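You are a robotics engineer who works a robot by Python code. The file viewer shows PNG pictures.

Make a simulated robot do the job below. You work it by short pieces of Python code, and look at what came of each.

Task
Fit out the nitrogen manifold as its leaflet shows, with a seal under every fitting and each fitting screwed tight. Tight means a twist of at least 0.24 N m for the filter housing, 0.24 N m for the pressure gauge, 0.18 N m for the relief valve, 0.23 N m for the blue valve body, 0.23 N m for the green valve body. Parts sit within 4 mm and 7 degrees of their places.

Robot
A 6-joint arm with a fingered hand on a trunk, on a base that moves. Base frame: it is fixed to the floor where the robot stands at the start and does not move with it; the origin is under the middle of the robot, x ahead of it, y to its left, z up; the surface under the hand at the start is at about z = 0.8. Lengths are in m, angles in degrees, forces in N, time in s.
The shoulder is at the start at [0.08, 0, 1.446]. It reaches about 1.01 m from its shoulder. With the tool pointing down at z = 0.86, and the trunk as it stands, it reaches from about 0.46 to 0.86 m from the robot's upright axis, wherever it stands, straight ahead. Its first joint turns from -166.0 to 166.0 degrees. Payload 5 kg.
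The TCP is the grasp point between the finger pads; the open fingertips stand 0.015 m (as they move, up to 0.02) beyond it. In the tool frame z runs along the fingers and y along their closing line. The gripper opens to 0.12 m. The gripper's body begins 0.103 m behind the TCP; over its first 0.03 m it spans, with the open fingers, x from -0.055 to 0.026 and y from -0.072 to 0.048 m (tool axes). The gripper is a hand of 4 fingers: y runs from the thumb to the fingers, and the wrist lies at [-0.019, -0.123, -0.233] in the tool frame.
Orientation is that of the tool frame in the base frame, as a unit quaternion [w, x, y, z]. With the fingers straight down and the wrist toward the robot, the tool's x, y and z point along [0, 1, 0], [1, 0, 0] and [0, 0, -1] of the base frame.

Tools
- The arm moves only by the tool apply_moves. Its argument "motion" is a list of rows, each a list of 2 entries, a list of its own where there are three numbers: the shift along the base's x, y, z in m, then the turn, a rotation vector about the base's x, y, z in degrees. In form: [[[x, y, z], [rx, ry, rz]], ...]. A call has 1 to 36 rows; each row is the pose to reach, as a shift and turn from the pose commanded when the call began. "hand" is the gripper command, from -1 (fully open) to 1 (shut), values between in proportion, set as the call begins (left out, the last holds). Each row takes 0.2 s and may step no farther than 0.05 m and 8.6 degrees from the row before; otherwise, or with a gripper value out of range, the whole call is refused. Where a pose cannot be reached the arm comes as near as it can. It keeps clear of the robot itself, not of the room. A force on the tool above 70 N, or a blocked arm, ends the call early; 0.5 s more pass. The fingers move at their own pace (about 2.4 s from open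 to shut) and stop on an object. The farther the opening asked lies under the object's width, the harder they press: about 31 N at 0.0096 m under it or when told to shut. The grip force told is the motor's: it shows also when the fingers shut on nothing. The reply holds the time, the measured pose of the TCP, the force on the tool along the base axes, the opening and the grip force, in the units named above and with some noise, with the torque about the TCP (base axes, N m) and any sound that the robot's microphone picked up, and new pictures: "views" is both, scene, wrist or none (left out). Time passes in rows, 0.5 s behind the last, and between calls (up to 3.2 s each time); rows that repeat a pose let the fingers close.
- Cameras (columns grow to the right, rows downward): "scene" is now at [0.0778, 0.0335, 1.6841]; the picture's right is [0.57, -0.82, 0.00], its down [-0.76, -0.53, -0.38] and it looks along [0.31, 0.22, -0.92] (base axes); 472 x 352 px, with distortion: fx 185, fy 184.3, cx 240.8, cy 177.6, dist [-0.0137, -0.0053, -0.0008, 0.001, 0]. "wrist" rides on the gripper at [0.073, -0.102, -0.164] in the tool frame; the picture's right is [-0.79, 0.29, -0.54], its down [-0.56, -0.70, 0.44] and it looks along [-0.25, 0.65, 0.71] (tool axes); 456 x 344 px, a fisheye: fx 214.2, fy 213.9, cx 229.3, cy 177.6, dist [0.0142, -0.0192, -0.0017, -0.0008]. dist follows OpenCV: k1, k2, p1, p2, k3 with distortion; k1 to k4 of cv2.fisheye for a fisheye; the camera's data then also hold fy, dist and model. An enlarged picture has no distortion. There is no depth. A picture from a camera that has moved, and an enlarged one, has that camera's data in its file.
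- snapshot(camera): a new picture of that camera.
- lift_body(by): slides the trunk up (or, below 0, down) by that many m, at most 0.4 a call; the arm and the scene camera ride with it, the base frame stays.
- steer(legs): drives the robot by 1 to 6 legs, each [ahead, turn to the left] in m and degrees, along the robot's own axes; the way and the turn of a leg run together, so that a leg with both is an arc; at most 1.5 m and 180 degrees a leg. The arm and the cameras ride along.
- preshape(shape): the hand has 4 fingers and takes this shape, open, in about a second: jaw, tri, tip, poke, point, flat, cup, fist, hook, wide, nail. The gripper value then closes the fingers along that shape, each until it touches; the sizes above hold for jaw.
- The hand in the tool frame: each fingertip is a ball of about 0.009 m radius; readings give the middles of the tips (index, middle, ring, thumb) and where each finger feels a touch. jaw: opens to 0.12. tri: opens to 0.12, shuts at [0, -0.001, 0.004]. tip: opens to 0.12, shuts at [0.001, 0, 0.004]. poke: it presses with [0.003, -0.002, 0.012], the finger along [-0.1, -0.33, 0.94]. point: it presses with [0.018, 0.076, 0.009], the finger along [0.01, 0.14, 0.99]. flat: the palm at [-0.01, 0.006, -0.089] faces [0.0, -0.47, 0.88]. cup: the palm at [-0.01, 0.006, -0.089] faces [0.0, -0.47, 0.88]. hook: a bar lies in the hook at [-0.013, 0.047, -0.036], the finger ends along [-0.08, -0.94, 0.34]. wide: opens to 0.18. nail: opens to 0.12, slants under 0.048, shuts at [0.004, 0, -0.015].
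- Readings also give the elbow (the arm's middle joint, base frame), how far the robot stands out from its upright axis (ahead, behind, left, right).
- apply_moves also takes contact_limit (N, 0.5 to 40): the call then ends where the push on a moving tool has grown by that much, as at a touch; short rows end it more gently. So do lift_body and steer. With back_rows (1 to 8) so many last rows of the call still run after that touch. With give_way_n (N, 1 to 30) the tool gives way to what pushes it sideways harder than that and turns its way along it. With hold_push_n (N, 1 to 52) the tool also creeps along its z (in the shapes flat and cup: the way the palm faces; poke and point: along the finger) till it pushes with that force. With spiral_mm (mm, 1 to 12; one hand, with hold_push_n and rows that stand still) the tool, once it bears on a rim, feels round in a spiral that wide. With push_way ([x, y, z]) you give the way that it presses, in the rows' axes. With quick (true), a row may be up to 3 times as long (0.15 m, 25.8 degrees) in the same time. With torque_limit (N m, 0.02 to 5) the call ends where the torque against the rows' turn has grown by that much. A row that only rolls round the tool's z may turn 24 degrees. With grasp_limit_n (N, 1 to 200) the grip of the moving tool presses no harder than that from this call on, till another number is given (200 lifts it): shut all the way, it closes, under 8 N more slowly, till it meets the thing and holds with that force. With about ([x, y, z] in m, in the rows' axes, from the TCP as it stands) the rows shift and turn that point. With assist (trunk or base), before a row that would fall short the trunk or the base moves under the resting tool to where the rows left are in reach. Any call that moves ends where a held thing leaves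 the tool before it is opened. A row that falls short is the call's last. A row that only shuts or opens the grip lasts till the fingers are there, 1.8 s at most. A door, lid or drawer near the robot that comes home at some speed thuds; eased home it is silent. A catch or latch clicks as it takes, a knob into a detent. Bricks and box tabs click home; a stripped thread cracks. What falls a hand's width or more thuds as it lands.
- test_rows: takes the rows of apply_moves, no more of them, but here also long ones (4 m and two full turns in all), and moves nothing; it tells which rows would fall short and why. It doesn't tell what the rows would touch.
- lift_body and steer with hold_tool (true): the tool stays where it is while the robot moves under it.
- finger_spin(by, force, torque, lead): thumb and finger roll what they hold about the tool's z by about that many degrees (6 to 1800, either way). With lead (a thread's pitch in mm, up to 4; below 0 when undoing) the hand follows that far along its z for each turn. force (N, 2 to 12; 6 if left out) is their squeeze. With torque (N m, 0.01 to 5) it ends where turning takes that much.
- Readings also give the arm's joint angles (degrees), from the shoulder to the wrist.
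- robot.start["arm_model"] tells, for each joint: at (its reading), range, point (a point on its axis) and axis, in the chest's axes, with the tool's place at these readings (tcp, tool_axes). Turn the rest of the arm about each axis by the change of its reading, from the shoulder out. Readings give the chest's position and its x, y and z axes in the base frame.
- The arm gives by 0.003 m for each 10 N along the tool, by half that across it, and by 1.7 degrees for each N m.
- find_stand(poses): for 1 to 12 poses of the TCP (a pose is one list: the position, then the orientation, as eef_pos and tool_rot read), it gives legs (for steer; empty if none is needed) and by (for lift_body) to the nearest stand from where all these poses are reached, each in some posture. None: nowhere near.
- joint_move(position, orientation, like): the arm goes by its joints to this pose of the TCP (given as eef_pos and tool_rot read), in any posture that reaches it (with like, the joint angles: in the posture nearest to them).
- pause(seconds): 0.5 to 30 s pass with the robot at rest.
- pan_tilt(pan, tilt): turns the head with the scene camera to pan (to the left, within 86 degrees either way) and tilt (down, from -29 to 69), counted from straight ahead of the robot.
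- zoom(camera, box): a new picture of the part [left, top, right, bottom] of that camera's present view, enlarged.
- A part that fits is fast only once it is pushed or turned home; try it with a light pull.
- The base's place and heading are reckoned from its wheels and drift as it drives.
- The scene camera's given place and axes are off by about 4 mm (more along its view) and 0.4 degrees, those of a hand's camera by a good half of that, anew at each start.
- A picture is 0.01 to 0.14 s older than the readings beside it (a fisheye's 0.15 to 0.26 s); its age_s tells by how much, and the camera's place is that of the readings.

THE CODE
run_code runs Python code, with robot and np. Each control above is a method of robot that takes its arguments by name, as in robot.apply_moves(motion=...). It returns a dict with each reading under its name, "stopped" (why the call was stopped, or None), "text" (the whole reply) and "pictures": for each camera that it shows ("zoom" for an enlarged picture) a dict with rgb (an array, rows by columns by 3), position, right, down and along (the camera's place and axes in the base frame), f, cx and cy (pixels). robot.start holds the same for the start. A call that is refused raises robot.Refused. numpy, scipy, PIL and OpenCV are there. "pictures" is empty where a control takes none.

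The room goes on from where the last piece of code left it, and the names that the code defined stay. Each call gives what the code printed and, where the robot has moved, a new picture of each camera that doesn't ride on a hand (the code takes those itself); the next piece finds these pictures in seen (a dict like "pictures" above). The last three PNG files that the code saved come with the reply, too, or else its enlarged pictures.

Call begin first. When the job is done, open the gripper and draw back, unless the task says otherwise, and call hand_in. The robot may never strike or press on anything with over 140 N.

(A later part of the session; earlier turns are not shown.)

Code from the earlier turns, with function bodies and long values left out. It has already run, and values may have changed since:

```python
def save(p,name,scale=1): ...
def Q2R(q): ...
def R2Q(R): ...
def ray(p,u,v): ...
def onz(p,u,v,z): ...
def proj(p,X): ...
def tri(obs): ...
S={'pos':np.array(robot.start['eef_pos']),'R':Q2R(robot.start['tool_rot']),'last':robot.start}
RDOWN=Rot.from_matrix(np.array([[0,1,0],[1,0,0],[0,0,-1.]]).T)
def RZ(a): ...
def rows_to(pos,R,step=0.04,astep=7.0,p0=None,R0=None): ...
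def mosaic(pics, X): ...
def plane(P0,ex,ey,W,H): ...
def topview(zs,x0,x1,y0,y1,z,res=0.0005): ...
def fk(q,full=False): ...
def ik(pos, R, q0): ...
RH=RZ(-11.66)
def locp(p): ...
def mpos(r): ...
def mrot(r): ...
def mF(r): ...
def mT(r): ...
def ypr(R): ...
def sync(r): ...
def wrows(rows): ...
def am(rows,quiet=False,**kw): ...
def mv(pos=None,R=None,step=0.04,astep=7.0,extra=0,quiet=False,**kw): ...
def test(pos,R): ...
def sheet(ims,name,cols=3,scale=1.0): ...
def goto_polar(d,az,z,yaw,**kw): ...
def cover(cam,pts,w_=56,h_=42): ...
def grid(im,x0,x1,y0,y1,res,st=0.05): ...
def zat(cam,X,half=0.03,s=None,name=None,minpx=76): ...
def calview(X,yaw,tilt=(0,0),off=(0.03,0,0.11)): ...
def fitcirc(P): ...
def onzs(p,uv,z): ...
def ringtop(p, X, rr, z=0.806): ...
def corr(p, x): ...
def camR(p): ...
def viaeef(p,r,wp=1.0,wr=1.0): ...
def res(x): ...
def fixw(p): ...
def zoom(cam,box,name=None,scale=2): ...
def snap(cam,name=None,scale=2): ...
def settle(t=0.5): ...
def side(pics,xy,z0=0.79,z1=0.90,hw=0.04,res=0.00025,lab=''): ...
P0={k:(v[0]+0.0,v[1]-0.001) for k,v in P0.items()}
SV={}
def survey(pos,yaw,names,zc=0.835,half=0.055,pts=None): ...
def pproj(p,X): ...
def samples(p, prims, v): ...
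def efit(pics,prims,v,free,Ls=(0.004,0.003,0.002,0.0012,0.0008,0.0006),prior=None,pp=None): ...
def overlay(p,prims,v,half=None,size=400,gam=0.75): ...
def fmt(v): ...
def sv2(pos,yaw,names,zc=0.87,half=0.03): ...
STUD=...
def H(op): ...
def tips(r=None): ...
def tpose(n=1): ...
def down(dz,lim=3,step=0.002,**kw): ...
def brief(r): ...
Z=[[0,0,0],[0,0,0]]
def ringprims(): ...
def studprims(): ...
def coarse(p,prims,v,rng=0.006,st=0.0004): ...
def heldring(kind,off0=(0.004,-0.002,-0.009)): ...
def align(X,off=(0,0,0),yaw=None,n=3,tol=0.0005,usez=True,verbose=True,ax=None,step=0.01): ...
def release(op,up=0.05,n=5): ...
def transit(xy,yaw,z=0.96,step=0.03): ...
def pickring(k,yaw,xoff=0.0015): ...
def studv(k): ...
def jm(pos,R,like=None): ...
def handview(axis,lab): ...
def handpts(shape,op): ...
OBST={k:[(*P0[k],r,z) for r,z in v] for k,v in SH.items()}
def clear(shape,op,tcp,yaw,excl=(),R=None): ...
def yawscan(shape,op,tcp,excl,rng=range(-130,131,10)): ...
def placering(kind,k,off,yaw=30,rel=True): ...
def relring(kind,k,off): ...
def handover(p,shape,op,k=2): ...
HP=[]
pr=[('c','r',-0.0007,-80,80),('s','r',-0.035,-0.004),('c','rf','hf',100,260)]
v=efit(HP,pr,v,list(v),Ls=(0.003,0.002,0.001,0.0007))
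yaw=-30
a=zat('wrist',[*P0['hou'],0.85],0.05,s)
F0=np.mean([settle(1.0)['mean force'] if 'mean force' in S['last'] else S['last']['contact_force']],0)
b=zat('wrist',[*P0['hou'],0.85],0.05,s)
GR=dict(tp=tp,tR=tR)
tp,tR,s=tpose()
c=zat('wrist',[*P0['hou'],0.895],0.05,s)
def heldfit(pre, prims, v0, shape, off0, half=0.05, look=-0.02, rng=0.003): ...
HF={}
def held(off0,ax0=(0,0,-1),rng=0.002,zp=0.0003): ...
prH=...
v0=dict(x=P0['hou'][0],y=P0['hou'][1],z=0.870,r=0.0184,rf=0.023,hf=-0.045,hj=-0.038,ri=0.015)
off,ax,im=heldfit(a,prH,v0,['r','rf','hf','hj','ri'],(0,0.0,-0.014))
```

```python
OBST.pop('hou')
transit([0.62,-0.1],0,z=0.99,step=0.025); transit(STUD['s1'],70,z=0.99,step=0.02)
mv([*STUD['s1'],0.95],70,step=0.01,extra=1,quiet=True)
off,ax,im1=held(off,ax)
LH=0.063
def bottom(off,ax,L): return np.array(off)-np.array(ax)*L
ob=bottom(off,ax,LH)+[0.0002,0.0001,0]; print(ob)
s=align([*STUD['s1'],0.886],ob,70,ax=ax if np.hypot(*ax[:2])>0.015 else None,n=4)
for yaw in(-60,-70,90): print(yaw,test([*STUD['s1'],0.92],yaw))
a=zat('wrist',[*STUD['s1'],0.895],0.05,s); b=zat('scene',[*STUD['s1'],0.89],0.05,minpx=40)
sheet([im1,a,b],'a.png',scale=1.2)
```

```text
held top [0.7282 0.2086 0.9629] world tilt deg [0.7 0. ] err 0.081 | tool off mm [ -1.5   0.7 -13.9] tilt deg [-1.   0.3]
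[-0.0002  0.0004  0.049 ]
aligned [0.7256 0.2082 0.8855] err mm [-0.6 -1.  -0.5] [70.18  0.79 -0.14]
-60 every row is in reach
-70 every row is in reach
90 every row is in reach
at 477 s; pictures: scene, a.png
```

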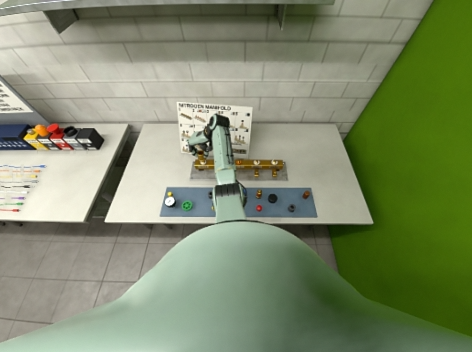

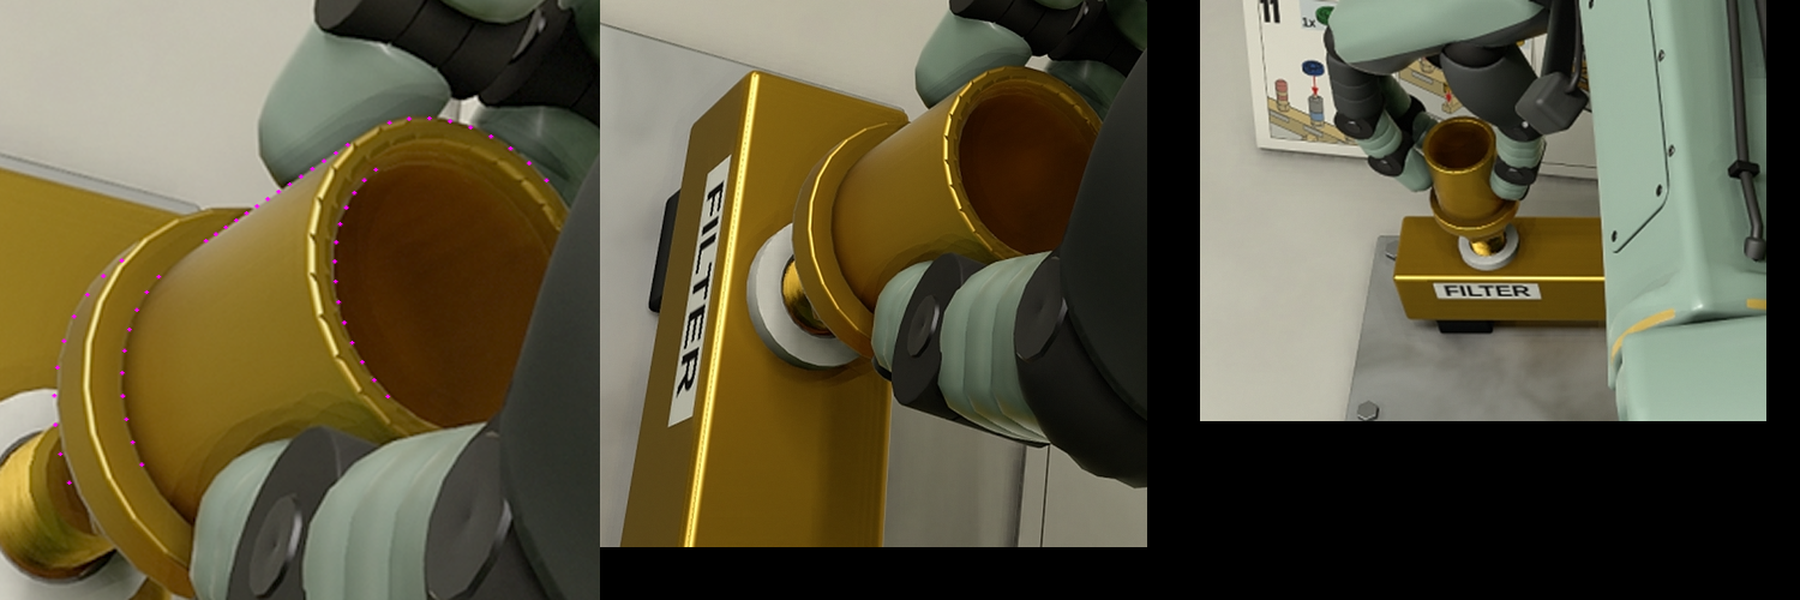

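```python
def where(ob):
    tp,tR,s=tpose(); c=tp+tR.apply(ob); r=S['last']; print('  point',c,'ypr',ypr(tR).round(1),'F',RH.inv().apply(r.get('mean force',r['contact_force'])).round(1),'T',mT(r).round(2)); return c,s
mv(S['pos']+[0.0004,0.0007,0],quiet=True)
c,s=where(ob)
r=down(0.018,4,0.001)
c,s=where(ob)
r=am([Z]*8,hold_push_n=5)
c,s=where(ob)
a=zat('wrist',[*STUD['s1'],0.895],0.05,s); b=zat('scene',[*STUD['s1'],0.89],0.04,minpx=40)
sheet([a,b],'a.png',scale=1.5)
```

```text
point [0.7266 0.2088 0.8847] ypr [70.3  0.8 -0.2] F [ 0.1 -0.2 -2.4] T [ 0.02 -0.01 -0.02]
t=482.0 p=[0.726  0.2085 0.9187] ypr=[70.3  0.8 -0.3] F=[ 0.3 -0.  -1.1] T=[-0.    0.05  0.04] op=0.0272 ff=18.0 stop=stopped in row 18: the force on the tool changed by as much as was ask {'touch': [[0.0088, 0.0166, 0.0048], [-0.0083, 0.0172, 0.0037], None, [0.0001, -0.0175, 0.0042]]}
  point [0.7274 0.2092 0.8696] ypr [70.3  0.7 -0.1] F [-0.8 -0.6 -1.7] T [ 0.01  0.02 -0.01]
t=484.2 p=[0.7259 0.2085 0.9182] ypr=[70.2  0.9 -0.1] F=[-0.2 -0.1  3.1] T=[-0.02 -0.02 -0.07] op=0.0282 ff=18.4 stop=None {'mean force': [-0.9, -0.5, 2.25], 'touch': [[0.0085, 0.016, 0.0054], [-0.0082, 0.0181, 0.0041], None, [-0.0005, -0.0166, 0.0024]]}
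  point [0.7266 0.2093 0.8697] ypr [70.2  0.9 -0.1] F [-0.5 -0.6  2.3] T [-0.01  0.02 -0.02]
at 485 s; pictures: scene, a.png
```

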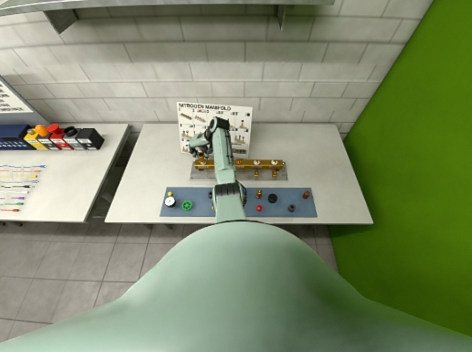

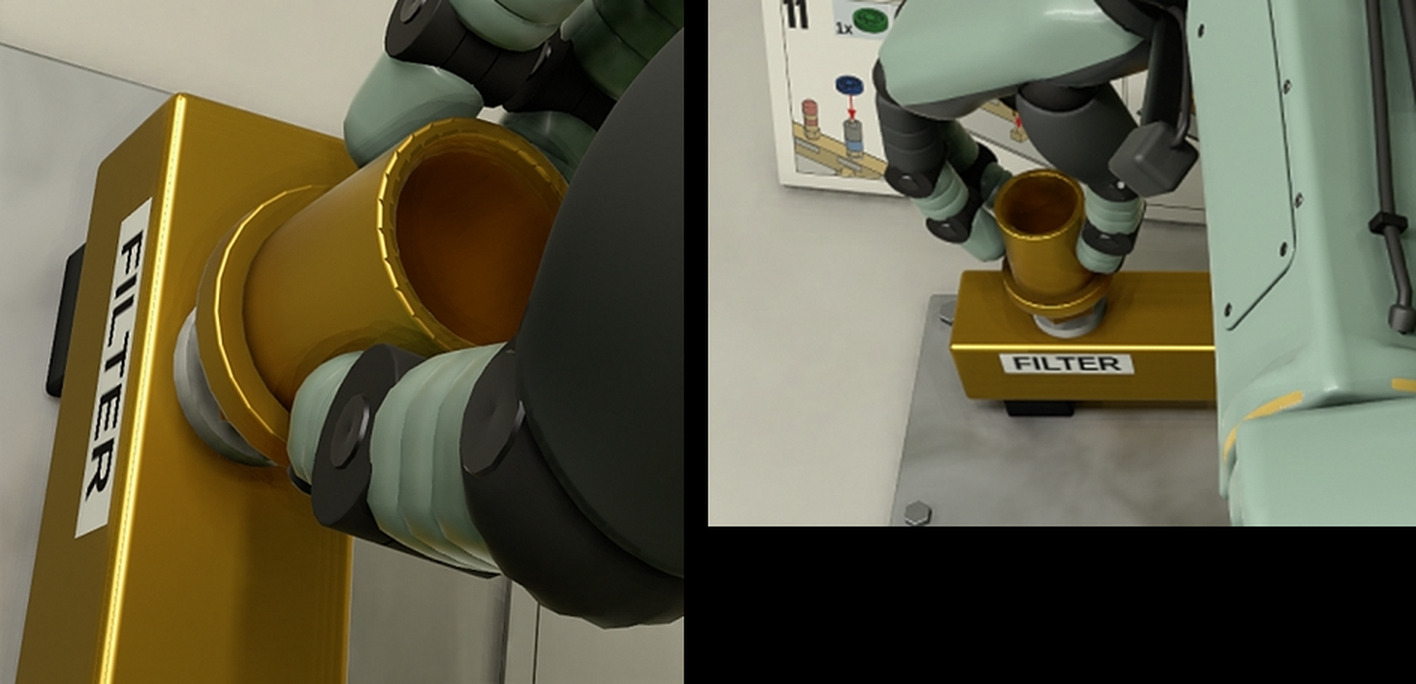

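```python
def turn(deg,axis_xy,per=3.0,tl=0.15,push=4,quiet=False,**kw):
    n=int(np.ceil(abs(deg)/per)); assert n<=36
    tp,tR,s=tpose(); ab=np.array([axis_xy[0]-tp[0],axis_xy[1]-tp[1],0]) if axis_xy is not None else None
    rows=[[[0,0,0],[0,0,-deg*k/n]] for k in range(1,n+1)]
    if ab is not None: kw['about']=ab
    if push: kw['hold_push_n']=push
    if tl: kw['torque_limit']=tl
    return am(rows,quiet,**kw)
def meanT(n=4):
    T=[];F=[]
    for i in range(n): r=settle(); T.append(mT(r)); F.append(RH.inv().apply(r.get('mean force',r['contact_force'])))
    return np.mean(T,0),np.mean(F,0)
print(meanT())
for i in range(2):
    r=turn(65,STUD['s1'],3,0.15); c,s=where(ob); print(meanT())
    if r['stopped']: break
a=zat('wrist',[*STUD['s1'],0.895],0.05,s); b=zat('scene',[*STUD['s1'],0.89],0.04,minpx=40)
sheet([a,b],'a.png',scale=1.5); print(r['text'])
```

```text
(array([ 0.0062,  0.0319, -0.025 ]), array([-0.6835, -0.3121,  2.66  ]))
t=492.2 p=[0.7257 0.211  0.9188] ypr=[ 5.2  0.6 -0.7] F=[1.9 1.1 0.2] T=[ 0.03 -0.08  0.03] op=0.0276 ff=18.0 stop=None {'touch': [[0.0073, 0.0154, 0.0057], [-0.0081, 0.0167, 0.0035], None, [-0.0022, -0.0165, 0.0033]]}
  point [0.7267 0.2101 0.87  ] ypr [ 5.1  0.5 -0.7] F [0.5 0.5 0.3] T [ 0.01 -0.03  0.  ]
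(array([ 0.0109, -0.0156,  0.0225]), array([ 0.025 , -0.0714,  0.2925]))
t=500.1 p=[0.7278 0.21   0.9197] ypr=[-59.9  -0.7  -0.5] F=[-3.   0.2  0.8] T=[ 0.01 -0.01  0.  ] op=0.0267 ff=18.0 stop=None {'touch': [[0.0091, 0.0154, 0.0049], [-0.0076, 0.017, 0.0038], None, [0.0002, -0.0181, 0.0033]]}
  point [0.7275 0.209  0.8697] ypr [-60.   -0.6  -0.6] F [-3.  -0.1  1.2] T [-0.03 -0.05  0.06]
(array([0.0102, 0.0123, 0.0725]), array([-2.9342,  0.0429,  1.075 ]))
time_s: 500.1
eef_pos: [0.5968, 0.4626, 0.9197]
tool_rot: [0.002, 0.987, 0.16, -0.007]
contact_force: [-2.9, 0.8, 0.8]
wrist_torque: [0.01, -0.01, 0.0]
opening: 0.0267
finger_force: 18.0
shape: tri
fingertips: [[0.0117, 0.0215, 0.0049], [-0.0109, 0.0224, 0.0043], [-0.0326, -0.0055, -0.0778], [0.0006, -0.0253, 0.0026]]
touch: [[0.0091, 0.0154, 0.0049], [-0.0076, 0.017, 0.0038], -, [0.0002, -0.0181, 0.0033]]
joint angles: [-28.3, 43.9, 0.0, 47.9, -37.1, -91.0, 86.9]
elbow: [0.2135, 0.4756, 1.1798]
joints allow a turn about the tool's z of: [10.0, -150.0]
trunk travel left (down, up): [-0.725, 0.115]
robot x, y, heading: [-0.1612, 0.4046, -12.0]
stands out: [0.779, 0.296, 0.375, 0.338]
chest position: [-0.1609, 0.4064, 1.4459]
chest axes: [[0.9788, -0.2047, 0.0004], [0.2047, 0.9788, 0.0], [-0.0004, 0.0001, 1.0]]
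head pan, tilt: [0.1, 57.9]
stops so far: 1
at 503 s; pictures: scene, a.png
```

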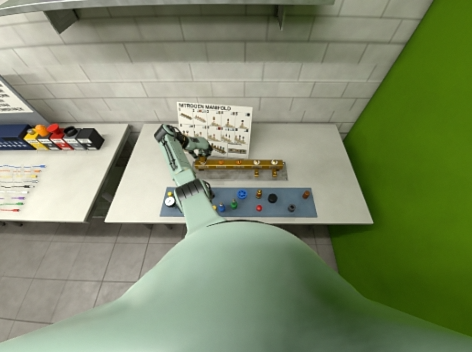

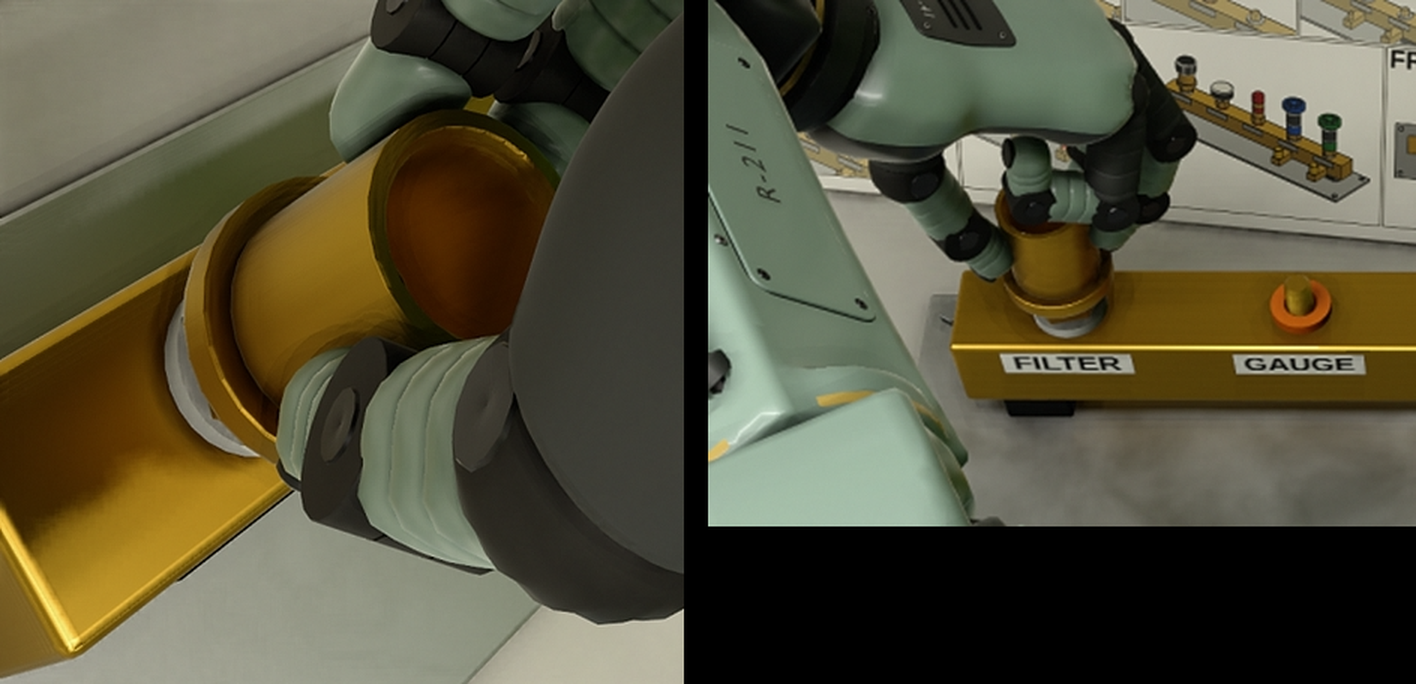

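```python
def pulltest(d=0.004,lim=4):
    z0=mpos(S['last'])[2]; r=am([[[0,0,d*k/8],[0,0,0]] for k in range(1,9)],contact_limit=lim); T,F=meanT(2); print('pull: rose',round((mpos(S['last'])[2]-z0)*1000,1),'F',F.round(1),'stopped',bool(r['stopped']))
    return r
p0=S['pos'].copy(); r=pulltest(0.004,6)
mv([*S['pos'][:2],p0[2]],step=0.001,extra=1)
```

```text
t=504.4 p=[0.7281 0.2101 0.92  ] ypr=[-59.8  -0.7  -0.5] F=[-1.8  1.2 -5.8] T=[0.03 0.07 0.01] op=0.0273 ff=18.3 stop=None {'touch': [[0.0079, 0.0147, 0.0039], [-0.0076, 0.0167, 0.0041], None, [-0.0003, -0.0189, 0.0027]]}
pull: rose 0.5 F [-2.2  1.8 -5.7] stopped False
t=506.8 p=[0.728  0.2102 0.9195] ypr=[-60.   -0.6  -0.5] F=[-2.2  0.6  1.2] T=[ 0.04  0.01 -0.05] op=0.0277 ff=18.4 stop=None {'touch': [[0.0083, 0.0154, 0.0041], [-0.0081, 0.0168, 0.0045], None, [0.0002, -0.0182, 0.0038]]}
at 507 s; pictures: scene
```

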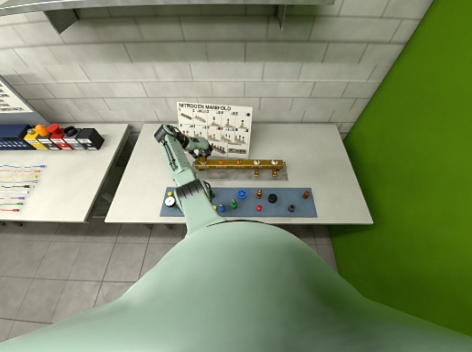

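```python
def regrip(k,z,op,yaw,grip=18,yc=0.001,xy=None):
    xy=STUD[k] if xy is None else xy
    mv(hand=H(op),extra=4,quiet=True)
    R=RZ(yaw)*RDOWN
    tp,tR,s=tpose(); dlt=S['pos']-tp
    mv(np.array([*xy,z])-R.apply([0,yc,0])+dlt*0.5,R,astep=8,quiet=True)
    s=align([*xy,z],(0,yc,0),yaw,n=2,tol=0.0006,verbose=False)
    r=am([Z]*4,True,hand=1,grasp_limit_n=grip)
    return r
def stroke(k,deg=130,tl=0.15,per=3.7,push=3,xy=None):
    xy=STUD[k] if xy is None else xy
    T0,F0=meanT(3); y0=ypr(mrot(S['last']))[0]
    r=turn(deg,xy,per,tl,push,quiet=True); T,F=meanT(4); y1=ypr(mrot(S['last']))[0]
    print(f"stroke {y0:.0f}->{y1:.0f} z={mpos(r)[2]:.4f} T0={T0.round(2)} T={T.round(3)} F={F.round(1)} op={r['opening']} stop={r['stopped']}",[r[k] for k in r if 'sound' in k or 'heard' in k or 'micro' in k])
    return r,T
tot=130;ims=[]
for i in range(3):
    regrip('s1',0.918,0.052,72); r,T=stroke('s1'); ims.append(zat('scene',[*STUD['s1'],0.89],0.04,minpx=40))
    if r['stopped'] or T[2]>0.12: break
print(r['text']); sheet(ims,'a.png',scale=1.3)
```

```text
stroke 72->-58 z=0.9159 T0=[ 0.05 -0.03 -0.01] T=[0.024 0.018 0.025] F=[0.2 2.2 2.6] op=0.0295 stop=None []
stroke 72->-58 z=0.9163 T0=[-0.02 -0.    0.03] T=[ 0.028 -0.012  0.042] F=[1.3 3.7 3.2] op=0.0289 stop=None []
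stroke 72->-58 z=0.9187 T0=[ 0.05  0.   -0.  ] T=[-0.021 -0.045  0.055] F=[2.8 0.4 3. ] op=0.0289 stop=None []
time_s: 572.4
eef_pos: [0.5948, 0.4639, 0.9187]
tool_rot: [0.0, 0.984, 0.178, 0.002]
contact_force: [2.0, -0.4, 4.8]
wrist_torque: [-0.08, 0.0, 0.01]
opening: 0.0289
finger_force: 18.2
shape: tri
fingertips: [[0.0118, 0.0222, 0.0034], [-0.0114, 0.0227, 0.004], [-0.0329, -0.0047, -0.078], [0.0, -0.0234, 0.0033]]
touch: [[0.0095, 0.0155, 0.0045], [-0.009, 0.0156, 0.0039], -, [0.0001, -0.0171, 0.003]]
joint angles: [-28.2, 41.6, 0.0, 52.2, -36.9, -90.3, 84.5]
elbow: [0.2082, 0.4727, 1.1689]
joints allow a turn about the tool's z of: [20.0, -150.0]
trunk travel left (down, up): [-0.725, 0.115]
robot x, y, heading: [-0.1612, 0.4046, -12.0]
stands out: [0.779, 0.296, 0.369, 0.338]
chest position: [-0.1608, 0.4061, 1.4452]
chest axes: [[0.9788, -0.2048, -0.0002], [0.2048, 0.9788, -0.0002], [0.0002, 0.0002, 1.0]]
head pan, tilt: [0.1, 57.9]
stops so far: 1
at 574 s; pictures: scene, a.png
```

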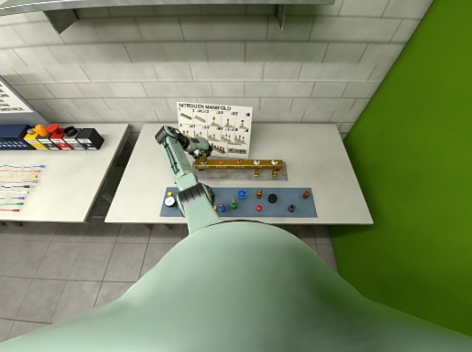

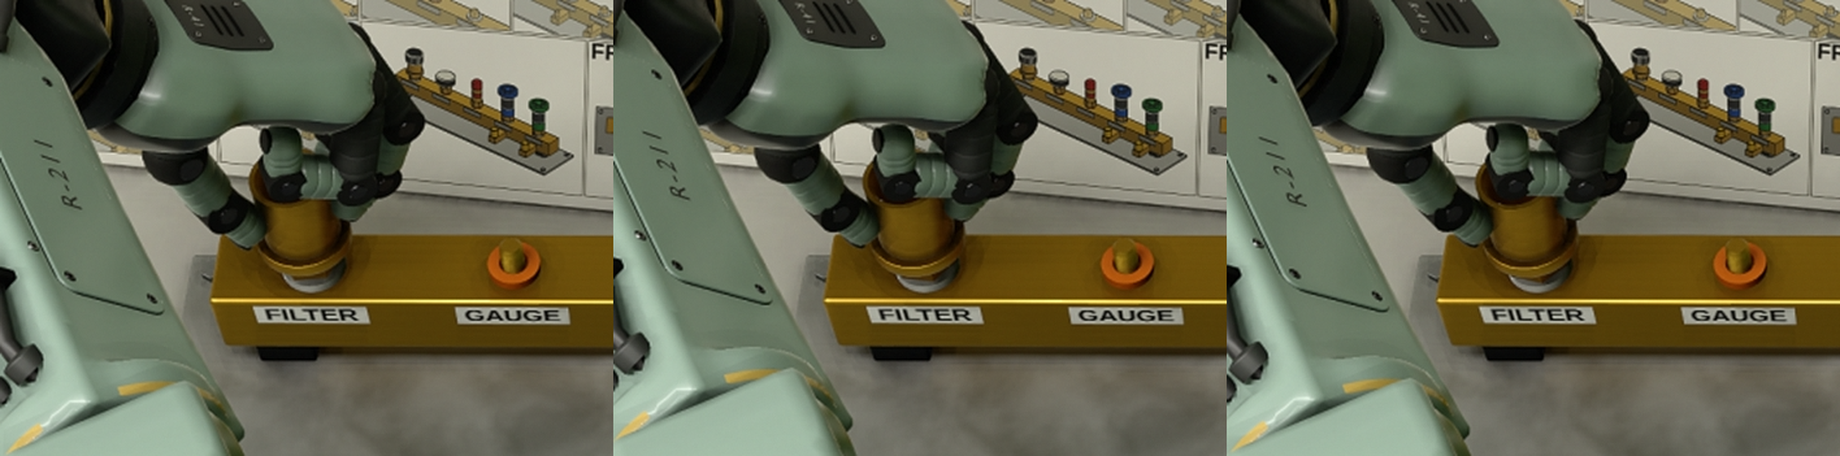

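```python
ims=[]
for i in range(3):
    regrip('s1',0.918,0.052,72); r,T=stroke('s1'); ims.append(zat('wrist',[*STUD['s1'],0.885],0.03))
    if r['stopped'] or T[2]>0.12: break
print(r['text']); sheet(ims,'a.png',scale=1.3)
```

```text
stroke 72->-58 z=0.9175 T0=[-0.   -0.01 -0.03] T=[-0.032 -0.045  0.038] F=[3.5 0.9 2.6] op=0.0269 stop=None []
stroke 72->-58 z=0.9151 T0=[ 0.03 -0.    0.04] T=[-0.026 -0.023  0.045] F=[2.3 2.9 3.2] op=0.0286 stop=None []
stroke 72->-58 z=0.9166 T0=[ 0.01 -0.02 -0.04] T=[-0.003 -0.011  0.028] F=[3.6 0.4 2.7] op=0.0284 stop=None []
time_s: 641.7
eef_pos: [0.596, 0.4625, 0.9166]
tool_rot: [0.002, 0.984, 0.178, 0.001]
contact_force: [3.7, -0.2, 3.1]
wrist_torque: [0.0, 0.02, 0.07]
opening: 0.0284
finger_force: 17.8
shape: tri
fingertips: [[0.0112, 0.0222, 0.0037], [-0.0111, 0.0215, 0.0048], [-0.0342, -0.0048, -0.0786], [0.0006, -0.0241, 0.0027]]
touch: [[0.008, 0.0164, 0.0045], [-0.0076, 0.0166, 0.0045], -, [-0.0001, -0.0171, 0.0033]]
joint angles: [-28.3, 41.7, 0.0, 51.9, -37.0, -90.3, 84.7]
elbow: [0.2052, 0.4728, 1.1677]
joints allow a turn about the tool's z of: [20.0, -150.0]
trunk travel left (down, up): [-0.725, 0.115]
robot x, y, heading: [-0.1612, 0.4046, -12.0]
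stands out: [0.779, 0.296, 0.37, 0.338]
chest position: [-0.1607, 0.406, 1.4452]
chest axes: [[0.9788, -0.2047, -0.0003], [0.2047, 0.9788, -0.0002], [0.0003, 0.0001, 1.0]]
head pan, tilt: [0.1, 57.9]
stops so far: 1
at 644 s; pictures: scene, a.png
```

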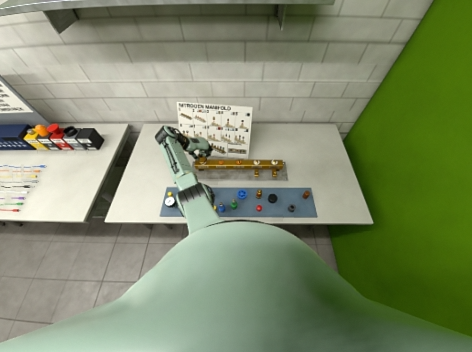

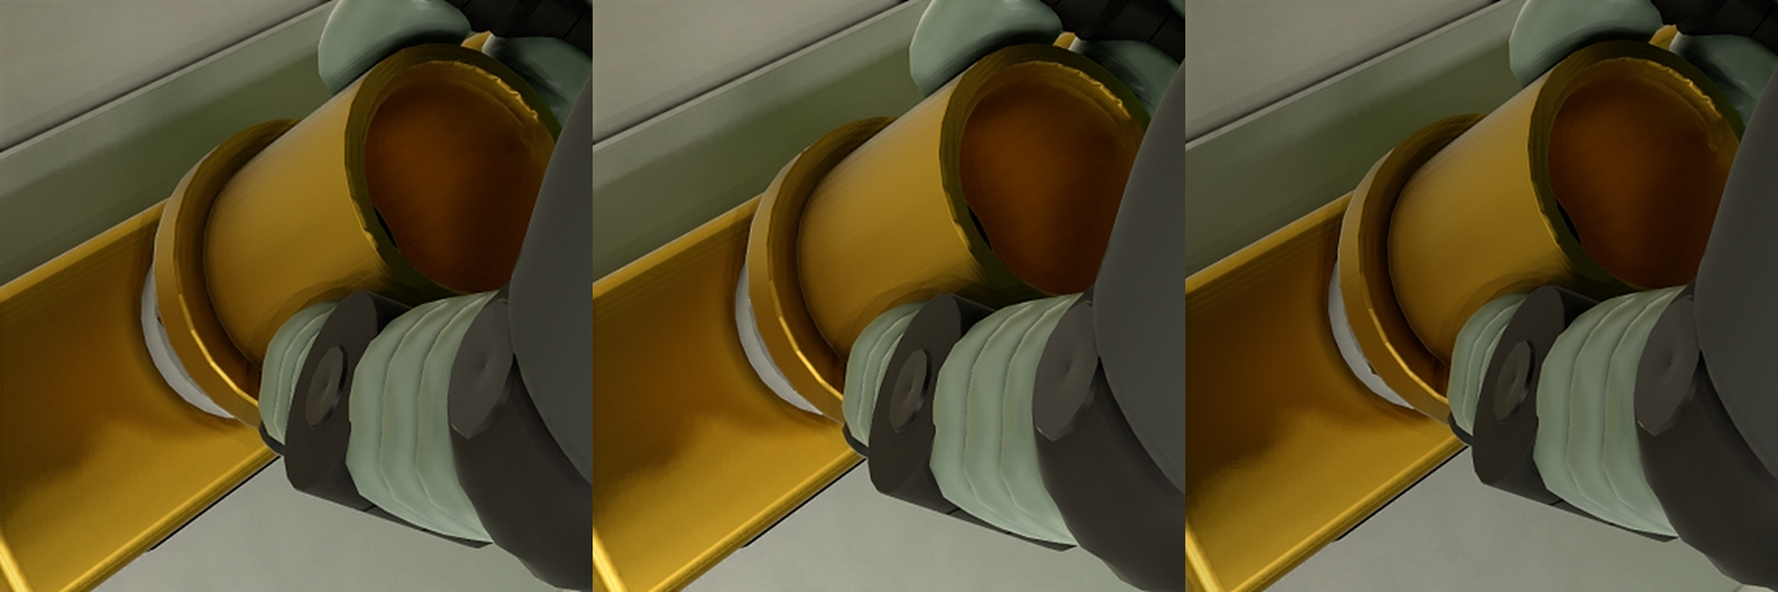

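```python
def relh(p):
    pr1=[('c','r',0,135,195)]; v=dict(x=STUD['s1'][0],y=STUD['s1'][1],z=0.8625,r=0.0159)
    v=efit([p],pr1,v,['z'],Ls=(0.002,0.001,0.0006))
    pr2=[('c','rf','hf',130,190),('c','r','hj',130,180)]; u=dict(HF['v'],x=v['x'],y=v['y'],z=0.931+v['z']-0.8625)
    u=efit([p],pr2,u,['z'],Ls=(0.002,0.001,0.0006))
    return v['z'],u['z'],overlay(p,pr1,v,half=120),overlay(p,pr2,u,half=120)
oo=[]
for p in [a]+ims:
    z1,z2,i1,i2=relh(p); print(round(z1,4),round(z2,4),round((z2-z1)*1000,2)); oo+=[i1,i2]
sheet(oo,'a.png',cols=4)
```

```text
0.861 0.9313 70.26
0.8618 0.9295 67.68
0.8623 0.9293 67.06
0.8618 0.9285 66.73
at 644 s; pictures: a.png
```

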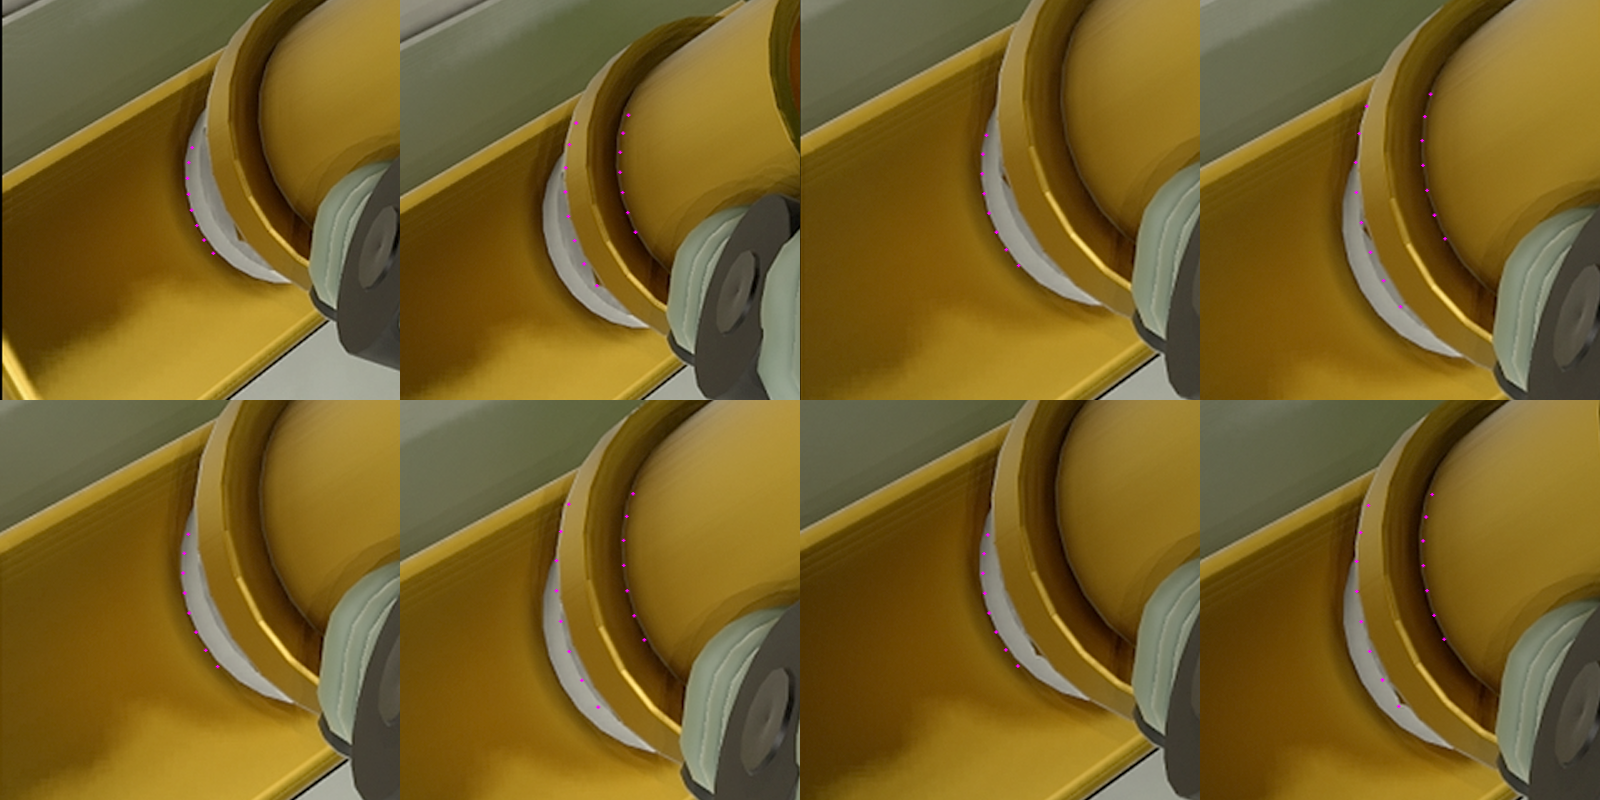

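```python
ims=[]
for i in range(3):
    regrip('s1',0.917,0.052,72)
    for j in range(2):
        r,T=stroke('s1',65,0.15,2.5)
        if r['stopped'] or T[2]>0.12: break
    ims.append(zat('wrist',[*STUD['s1'],0.885],0.03)); z1,z2,_,_=relh(ims[-1]); print((z2-z1)*1000)
    if r['stopped'] or T[2]>0.12: break
print(r['text']); sheet(ims,'a.png',scale=1.3)
```

```text
stroke 72->7 z=0.9161 T0=[ 0.06 -0.01 -0.03] T=[ 0.03  -0.022  0.018] F=[0.6 3.3 2.7] op=0.0268 stop=None []
stroke 7->-58 z=0.9156 T0=[ 0.02 -0.02 -0.01] T=[ 0.001 -0.005  0.098] F=[2.8 2.4 2.7] op=0.0274 stop=None []
66.31585384419859
stroke 72->54 z=0.9157 T0=[ 0.04  0.02 -0.03] T=[0.042 0.006 0.108] F=[-0.3  0.6  1. ] op=0.0291 stop=stopped in row 9: the torque grew by the amount asked; the commanded pose is now the measured one []
68.10227700962534
time_s: 692.7
eef_pos: [0.5947, 0.4609, 0.9157]
tool_rot: [0.0, 0.406, 0.914, 0.002]
contact_force: [0.8, 1.4, 1.0]
wrist_torque: [0.07, -0.01, 0.12]
opening: 0.0291
finger_force: 17.8
shape: tri
fingertips: [[0.0114, 0.0223, 0.0053], [-0.0117, 0.0232, 0.0043], [-0.0332, -0.0054, -0.0782], [0.0021, -0.0246, 0.0033]]
touch: [[0.009, 0.0159, 0.0047], [-0.0077, 0.0183, 0.0041], -, [0.0006, -0.0174, 0.0031]]
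joint angles: [-9.4, 33.5, 0.0, 66.6, 26.2, -73.4, -46.0]
elbow: [0.1763, 0.3814, 1.131]
joints allow a turn about the tool's z of: [130.0, -40.0]
trunk travel left (down, up): [-0.725, 0.115]
robot x, y, heading: [-0.1612, 0.4046, -12.0]
stands out: [0.797, 0.296, 0.338, 0.338]
chest position: [-0.1611, 0.4058, 1.4452]
chest axes: [[0.9788, -0.2048, 0.0], [0.2048, 0.9788, 0.0001], [0.0, -0.0001, 1.0]]
head pan, tilt: [0.1, 57.9]
stops so far: 1
stopped in row 9: the torque grew by the amount asked; the commanded pose is now the measured one
at 695 s; pictures: scene, a.png
```

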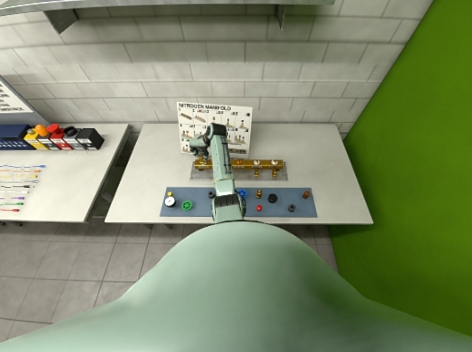

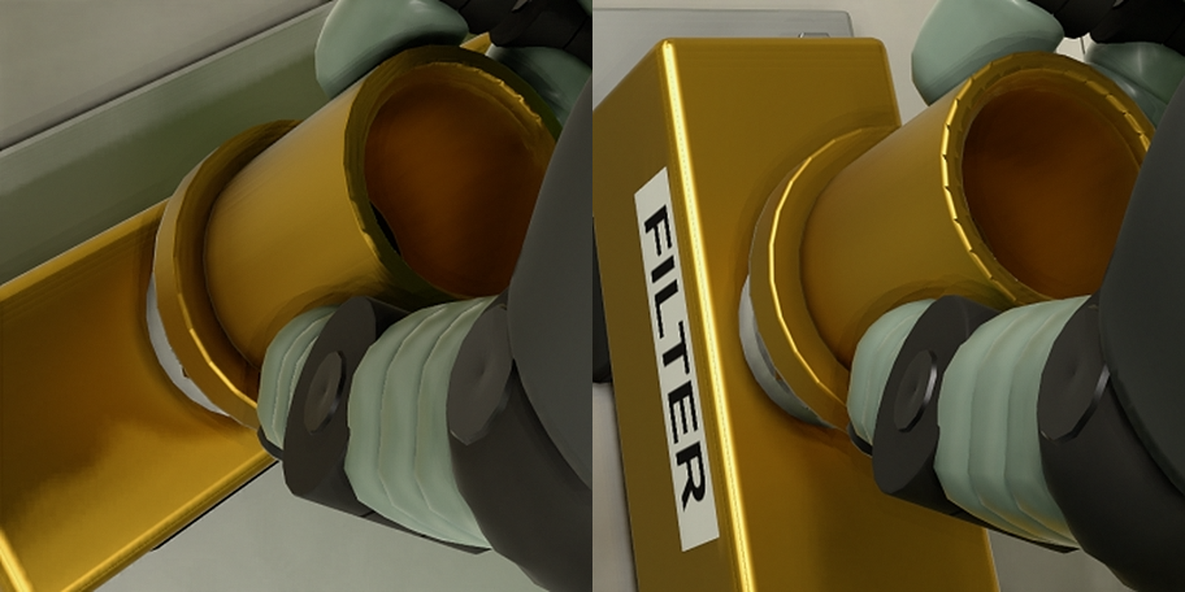

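```python
def sounds(r):
    return [l for l in r['text'].split('\n') if any(w in l.lower() for w in('sound','heard','click','crack','thud','microphone'))]
def tighten(k,target,step=4,maxdeg=60,xy=None,grip=28,n=6):
    xy=STUD[k] if xy is None else xy
    am([Z]*3,True,hand=1,grasp_limit_n=grip); done=0; log=[]
    while done<maxdeg:
        r=turn(step,xy,1.0,None,None,quiet=True); done+=step; Ts=[mT(r)[2]]; snd=sounds(r)
        for i in range(n): r2=settle(); Ts.append(mT(r2)[2]); snd+=sounds(r2)
        T=np.mean(Ts); log.append(T); print(f"  yaw {ypr(mrot(r2))[0]:.1f} T={T:.3f} first={Ts[0]:.2f} last3={np.mean(Ts[-3:]):.2f} F={RH.inv().apply(r2['mean force']).round(1)} ff={r2['finger_force']}",snd)
        if T>=target or snd or r['stopped']: break
        if len(log)>3 and T<max(log)-0.08: print('torque fell'); break
    return log
log=tighten('s1',0.31,4,40)
```

```text
yaw 49.7 T=0.164 first=0.18 last3=0.17 F=[-3.5 -0.2  1.4] ff=27.8 []
  yaw 46.0 T=0.164 first=0.16 last3=0.16 F=[-2.7  1.2  1.7] ff=28.2 []
  yaw 41.8 T=0.210 first=0.18 last3=0.22 F=[-3.2 -0.2  0. ] ff=28.2 []
  yaw 38.1 T=0.240 first=0.24 last3=0.24 F=[-3.1  0.2  0.4] ff=28.4 []
  yaw 34.2 T=0.264 first=0.24 last3=0.27 F=[-3.   0.3  1.5] ff=28.0 []
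  yaw 29.9 T=0.289 first=0.30 last3=0.28 F=[-0.2  2.7  0.1] ff=28.1 []
  yaw 26.0 T=0.311 first=0.32 last3=0.31 F=[-0.5  2.7  0.2] ff=27.5 []
at 728 s; pictures: scene
```

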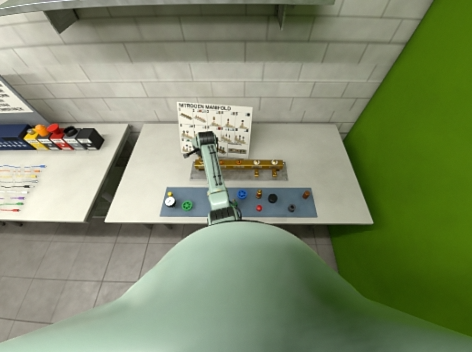

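```python
log=tighten('s1',0.32,3,3)
mv(hand=H(0.052),extra=4,quiet=True); print('zero',meanT(10))
am([[[0,0,0.01*k],[0,0,0]] for k in range(1,6)],True)
mv(S['pos']+RZ(25).apply([0,-0.03,0]),quiet=True)
tp,tR,s=tpose(); H1=zat('wrist',[*STUD['s1'],0.905],0.05,s)
mv([*(np.array(STUD['s1'])+RZ(-55).apply([0,-0.03,0])[:2]),0.97],-55,quiet=True)
tp,tR,s=tpose(); H2=zat('wrist',[*STUD['s1'],0.905],0.05,s)
pr=[('c','r',-0.0007,-80,80),('s','r',-0.035,-0.004),('c','rf',-0.0487,100,260),('c','ri',-0.001,110,250)]
v=dict(x=STUD['s1'][0],y=STUD['s1'][1],z=0.9295,r=0.0185,rf=0.0228,ri=0.015,tx=0,ty=0)
v=efit([H1,H2],pr,v,list(v),Ls=(0.0015,0.001,0.0007)); print(fmt(v))
sheet([overlay(p,pr,v,size=600,half=190) for p in (H1,H2)],'a.png')
```

```text
yaw 23.4 T=0.306 first=0.31 last3=0.29 F=[ 0.   2.9 -0.2] ff=28.0 []
zero (array([-0.0008, -0.0012, -0.011 ]), array([-0.165 , -0.0218,  0.028 ]))
x=0.7268 y=0.2102 z=0.9270 r=18.5 rf=22.6 ri=14.8 tx=-0.022 ty=0.026 err=0.228
at 746 s; pictures: scene, a.png
```

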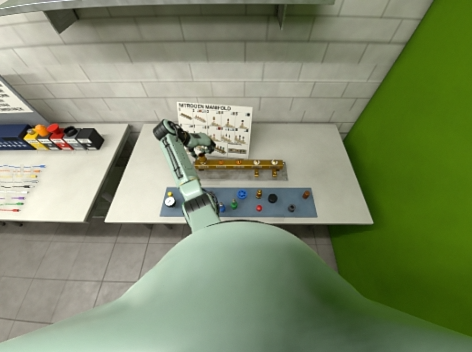

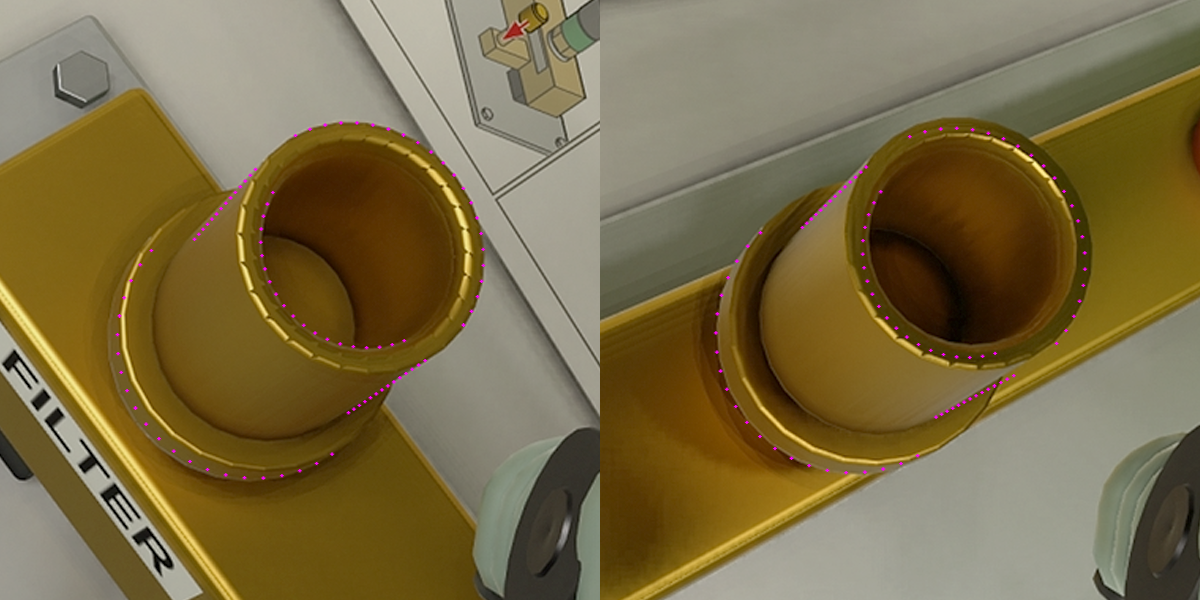

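```python
OBST['F']=[(*STUD['s1'],0.023,0.892),(*STUD['s1'],0.0185,0.93)]
def locate(k,prims,v0,yaws,zt,zc,half=0.04,free=('x','y'),dy=-0.025,z=None,show=True):
    pics=[]
    for yaw in yaws:
        xy=np.array([v0['x'],v0['y']])+RZ(yaw).apply([0,dy,0])[:2]
        if np.linalg.norm(S['pos'][:2]-xy)>0.06: transit(xy,yaw,z=0.99)
        mv([*xy,zt],yaw,step=0.02,extra=1,quiet=True)
        tp,tR,s=tpose(); pics.append(zat('wrist',[v0['x'],v0['y'],zc],half,s))
    vs=[coarse(p,prims,v0,0.005) for p in pics]
    v=dict(v0,x=np.mean([u['x'] for u in vs]),y=np.mean([u['y'] for u in vs]))
    v=efit(pics,prims,v,list(free),Ls=(0.002,0.0015,0.001,0.0007)); print(k,fmt(v))
    return v,pics,[overlay(p,prims,v,size=500) for p in pics]
def grasp(xy,z,yaw,grip,off=(0,0.001,0),hover=0.03,zc=None,half=0.04,lift=0.05):
    R=RZ(yaw)*RDOWN
    mv(np.array([*xy,max(z+hover,S['pos'][2]-0.0)])-R.apply(off),yaw,step=0.01,quiet=True)
    mv(np.array([*xy,z+hover])-R.apply(off),yaw,step=0.01,quiet=True)
    align([*xy,z+hover],off,yaw,n=2,verbose=False)
    r=mv(S['pos']-[0,0,hover],step=0.004,contact_limit=3,quiet=True); assert not r['stopped'],brief(r)
    s=align([*xy,z],off,yaw); pre=zat('wrist',[*xy,z if zc is None else zc],half,s)
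    r=am([Z]*6,hand=1,grasp_limit_n=grip); tp,tR,s=tpose(); GR.update(tp=tp,tR=tR)
    n=int(np.ceil(lift/0.006)); r=am([[[0,0,lift*k/n],[0,0,0]] for k in range(1,n+1)]+[[[0,0,lift],[0,0,0]]]*3)
    return pre
mv(hand=H(0.04),extra=2,quiet=True)
yawscan('tri',0.04,[*P0['ele'],0.854],('ele',))
prE=[('c','r',0,-80,80),('s','r',-0.038,-0.003),('c','r','h',110,250)]
v,pics,ims=locate('ele',prE,dict(x=P0['ele'][0],y=P0['ele'][1],z=0.8537,r=0.0136,h=-0.045),(-70,5),0.91,0.835,free=('x','y','z','r','h'))
sheet(ims,'a.png')
```

```text
('ele',) -130:80 -120:76 -110:71 -100:65 -90:60 -80:55 -70:51 -60:48 -50:47 -40:48 -30:51 -20:55 -10:60 0:66 10:71 20:77 30:82 40:77 50:72 60:67 70:62 80:58 90:54 100:51 110:50 120:48 130:44
ele x=0.5328 y=-0.3439 z=0.8520 r=13.7 h=-44.0 err=0.069
at 758 s; pictures: scene, a.png
```

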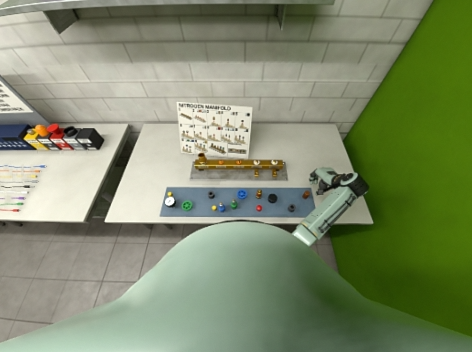

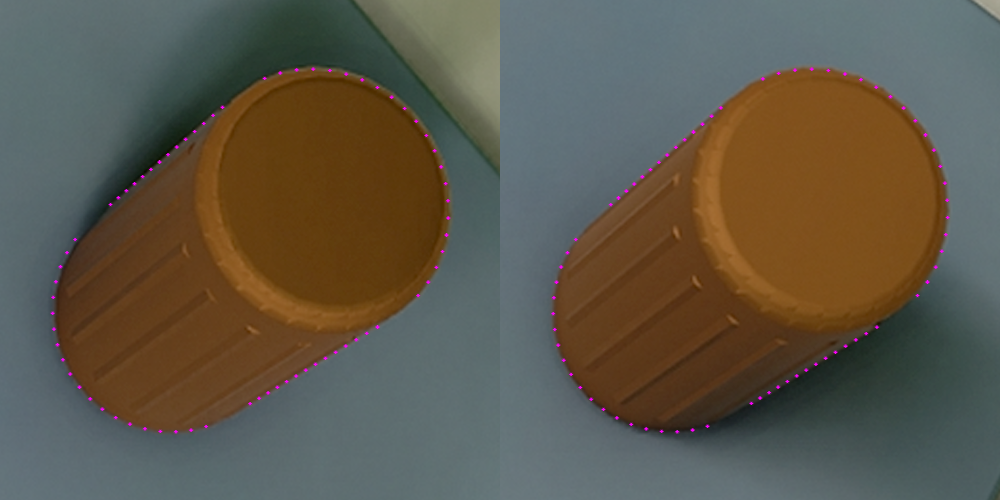

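```python
P0['ele']=(v['x'],v['y']); vE=v
pre=grasp(P0['ele'],0.852,-20,8,zc=0.835)
prE2=[('c','r',0,-10,85),('s','r',-0.040,-0.003,(1,)),('c','r','h',100,190)]
z0=GR['tp'][2]
off,ax,im=heldfit(pre,prE2,dict(vE),['h'],(0,0.001,z0-vE['z']),half=0.04)
sheet([HF['pre'],im],'a.png',scale=1.2)
```

```text
aligned [ 0.5324 -0.3438  0.852 ] err mm [-0.4  0.1  0. ] [-19.73  -0.3    0.18]
t=768.7 p=[ 0.5315 -0.3438  0.8525] ypr=[-19.6  -0.3   0.2] F=[ 0.4 -0.3  0. ] T=[ 0.   -0.01  0.04] op=0.0183 ff=7.7 stop=None {'mean force': [-0.05, -0.06, 0.08], 'touch': [[0.0064, 0.013, 0.0054], [-0.0074, 0.0121, 0.004], None, [0.0003, -0.0118, 0.0035]]}
t=771.7 p=[ 0.5313 -0.3433  0.9027] ypr=[-19.6  -0.3   0.2] F=[-0.4 -0.8 -0.8] T=[0.01 0.   0.01] op=0.0182 ff=7.6 stop=None {'mean force': [0.12, 0.04, -0.9], 'touch': [[0.0079, 0.013, 0.0051], [-0.0073, 0.0126, 0.0034], None, [0.0003, -0.0127, 0.0046]]}
pre x=0.5327 y=-0.3439 z=0.8520 r=13.7 h=-44.4 err=0.094
held top [ 0.5349 -0.3448  0.9031] world tilt deg [2.2 0.3] err 0.096 | tool off mm [-0.5  3.1 -0.3] tilt deg [1.  1.6]
at 772 s; pictures: scene, a.png
```

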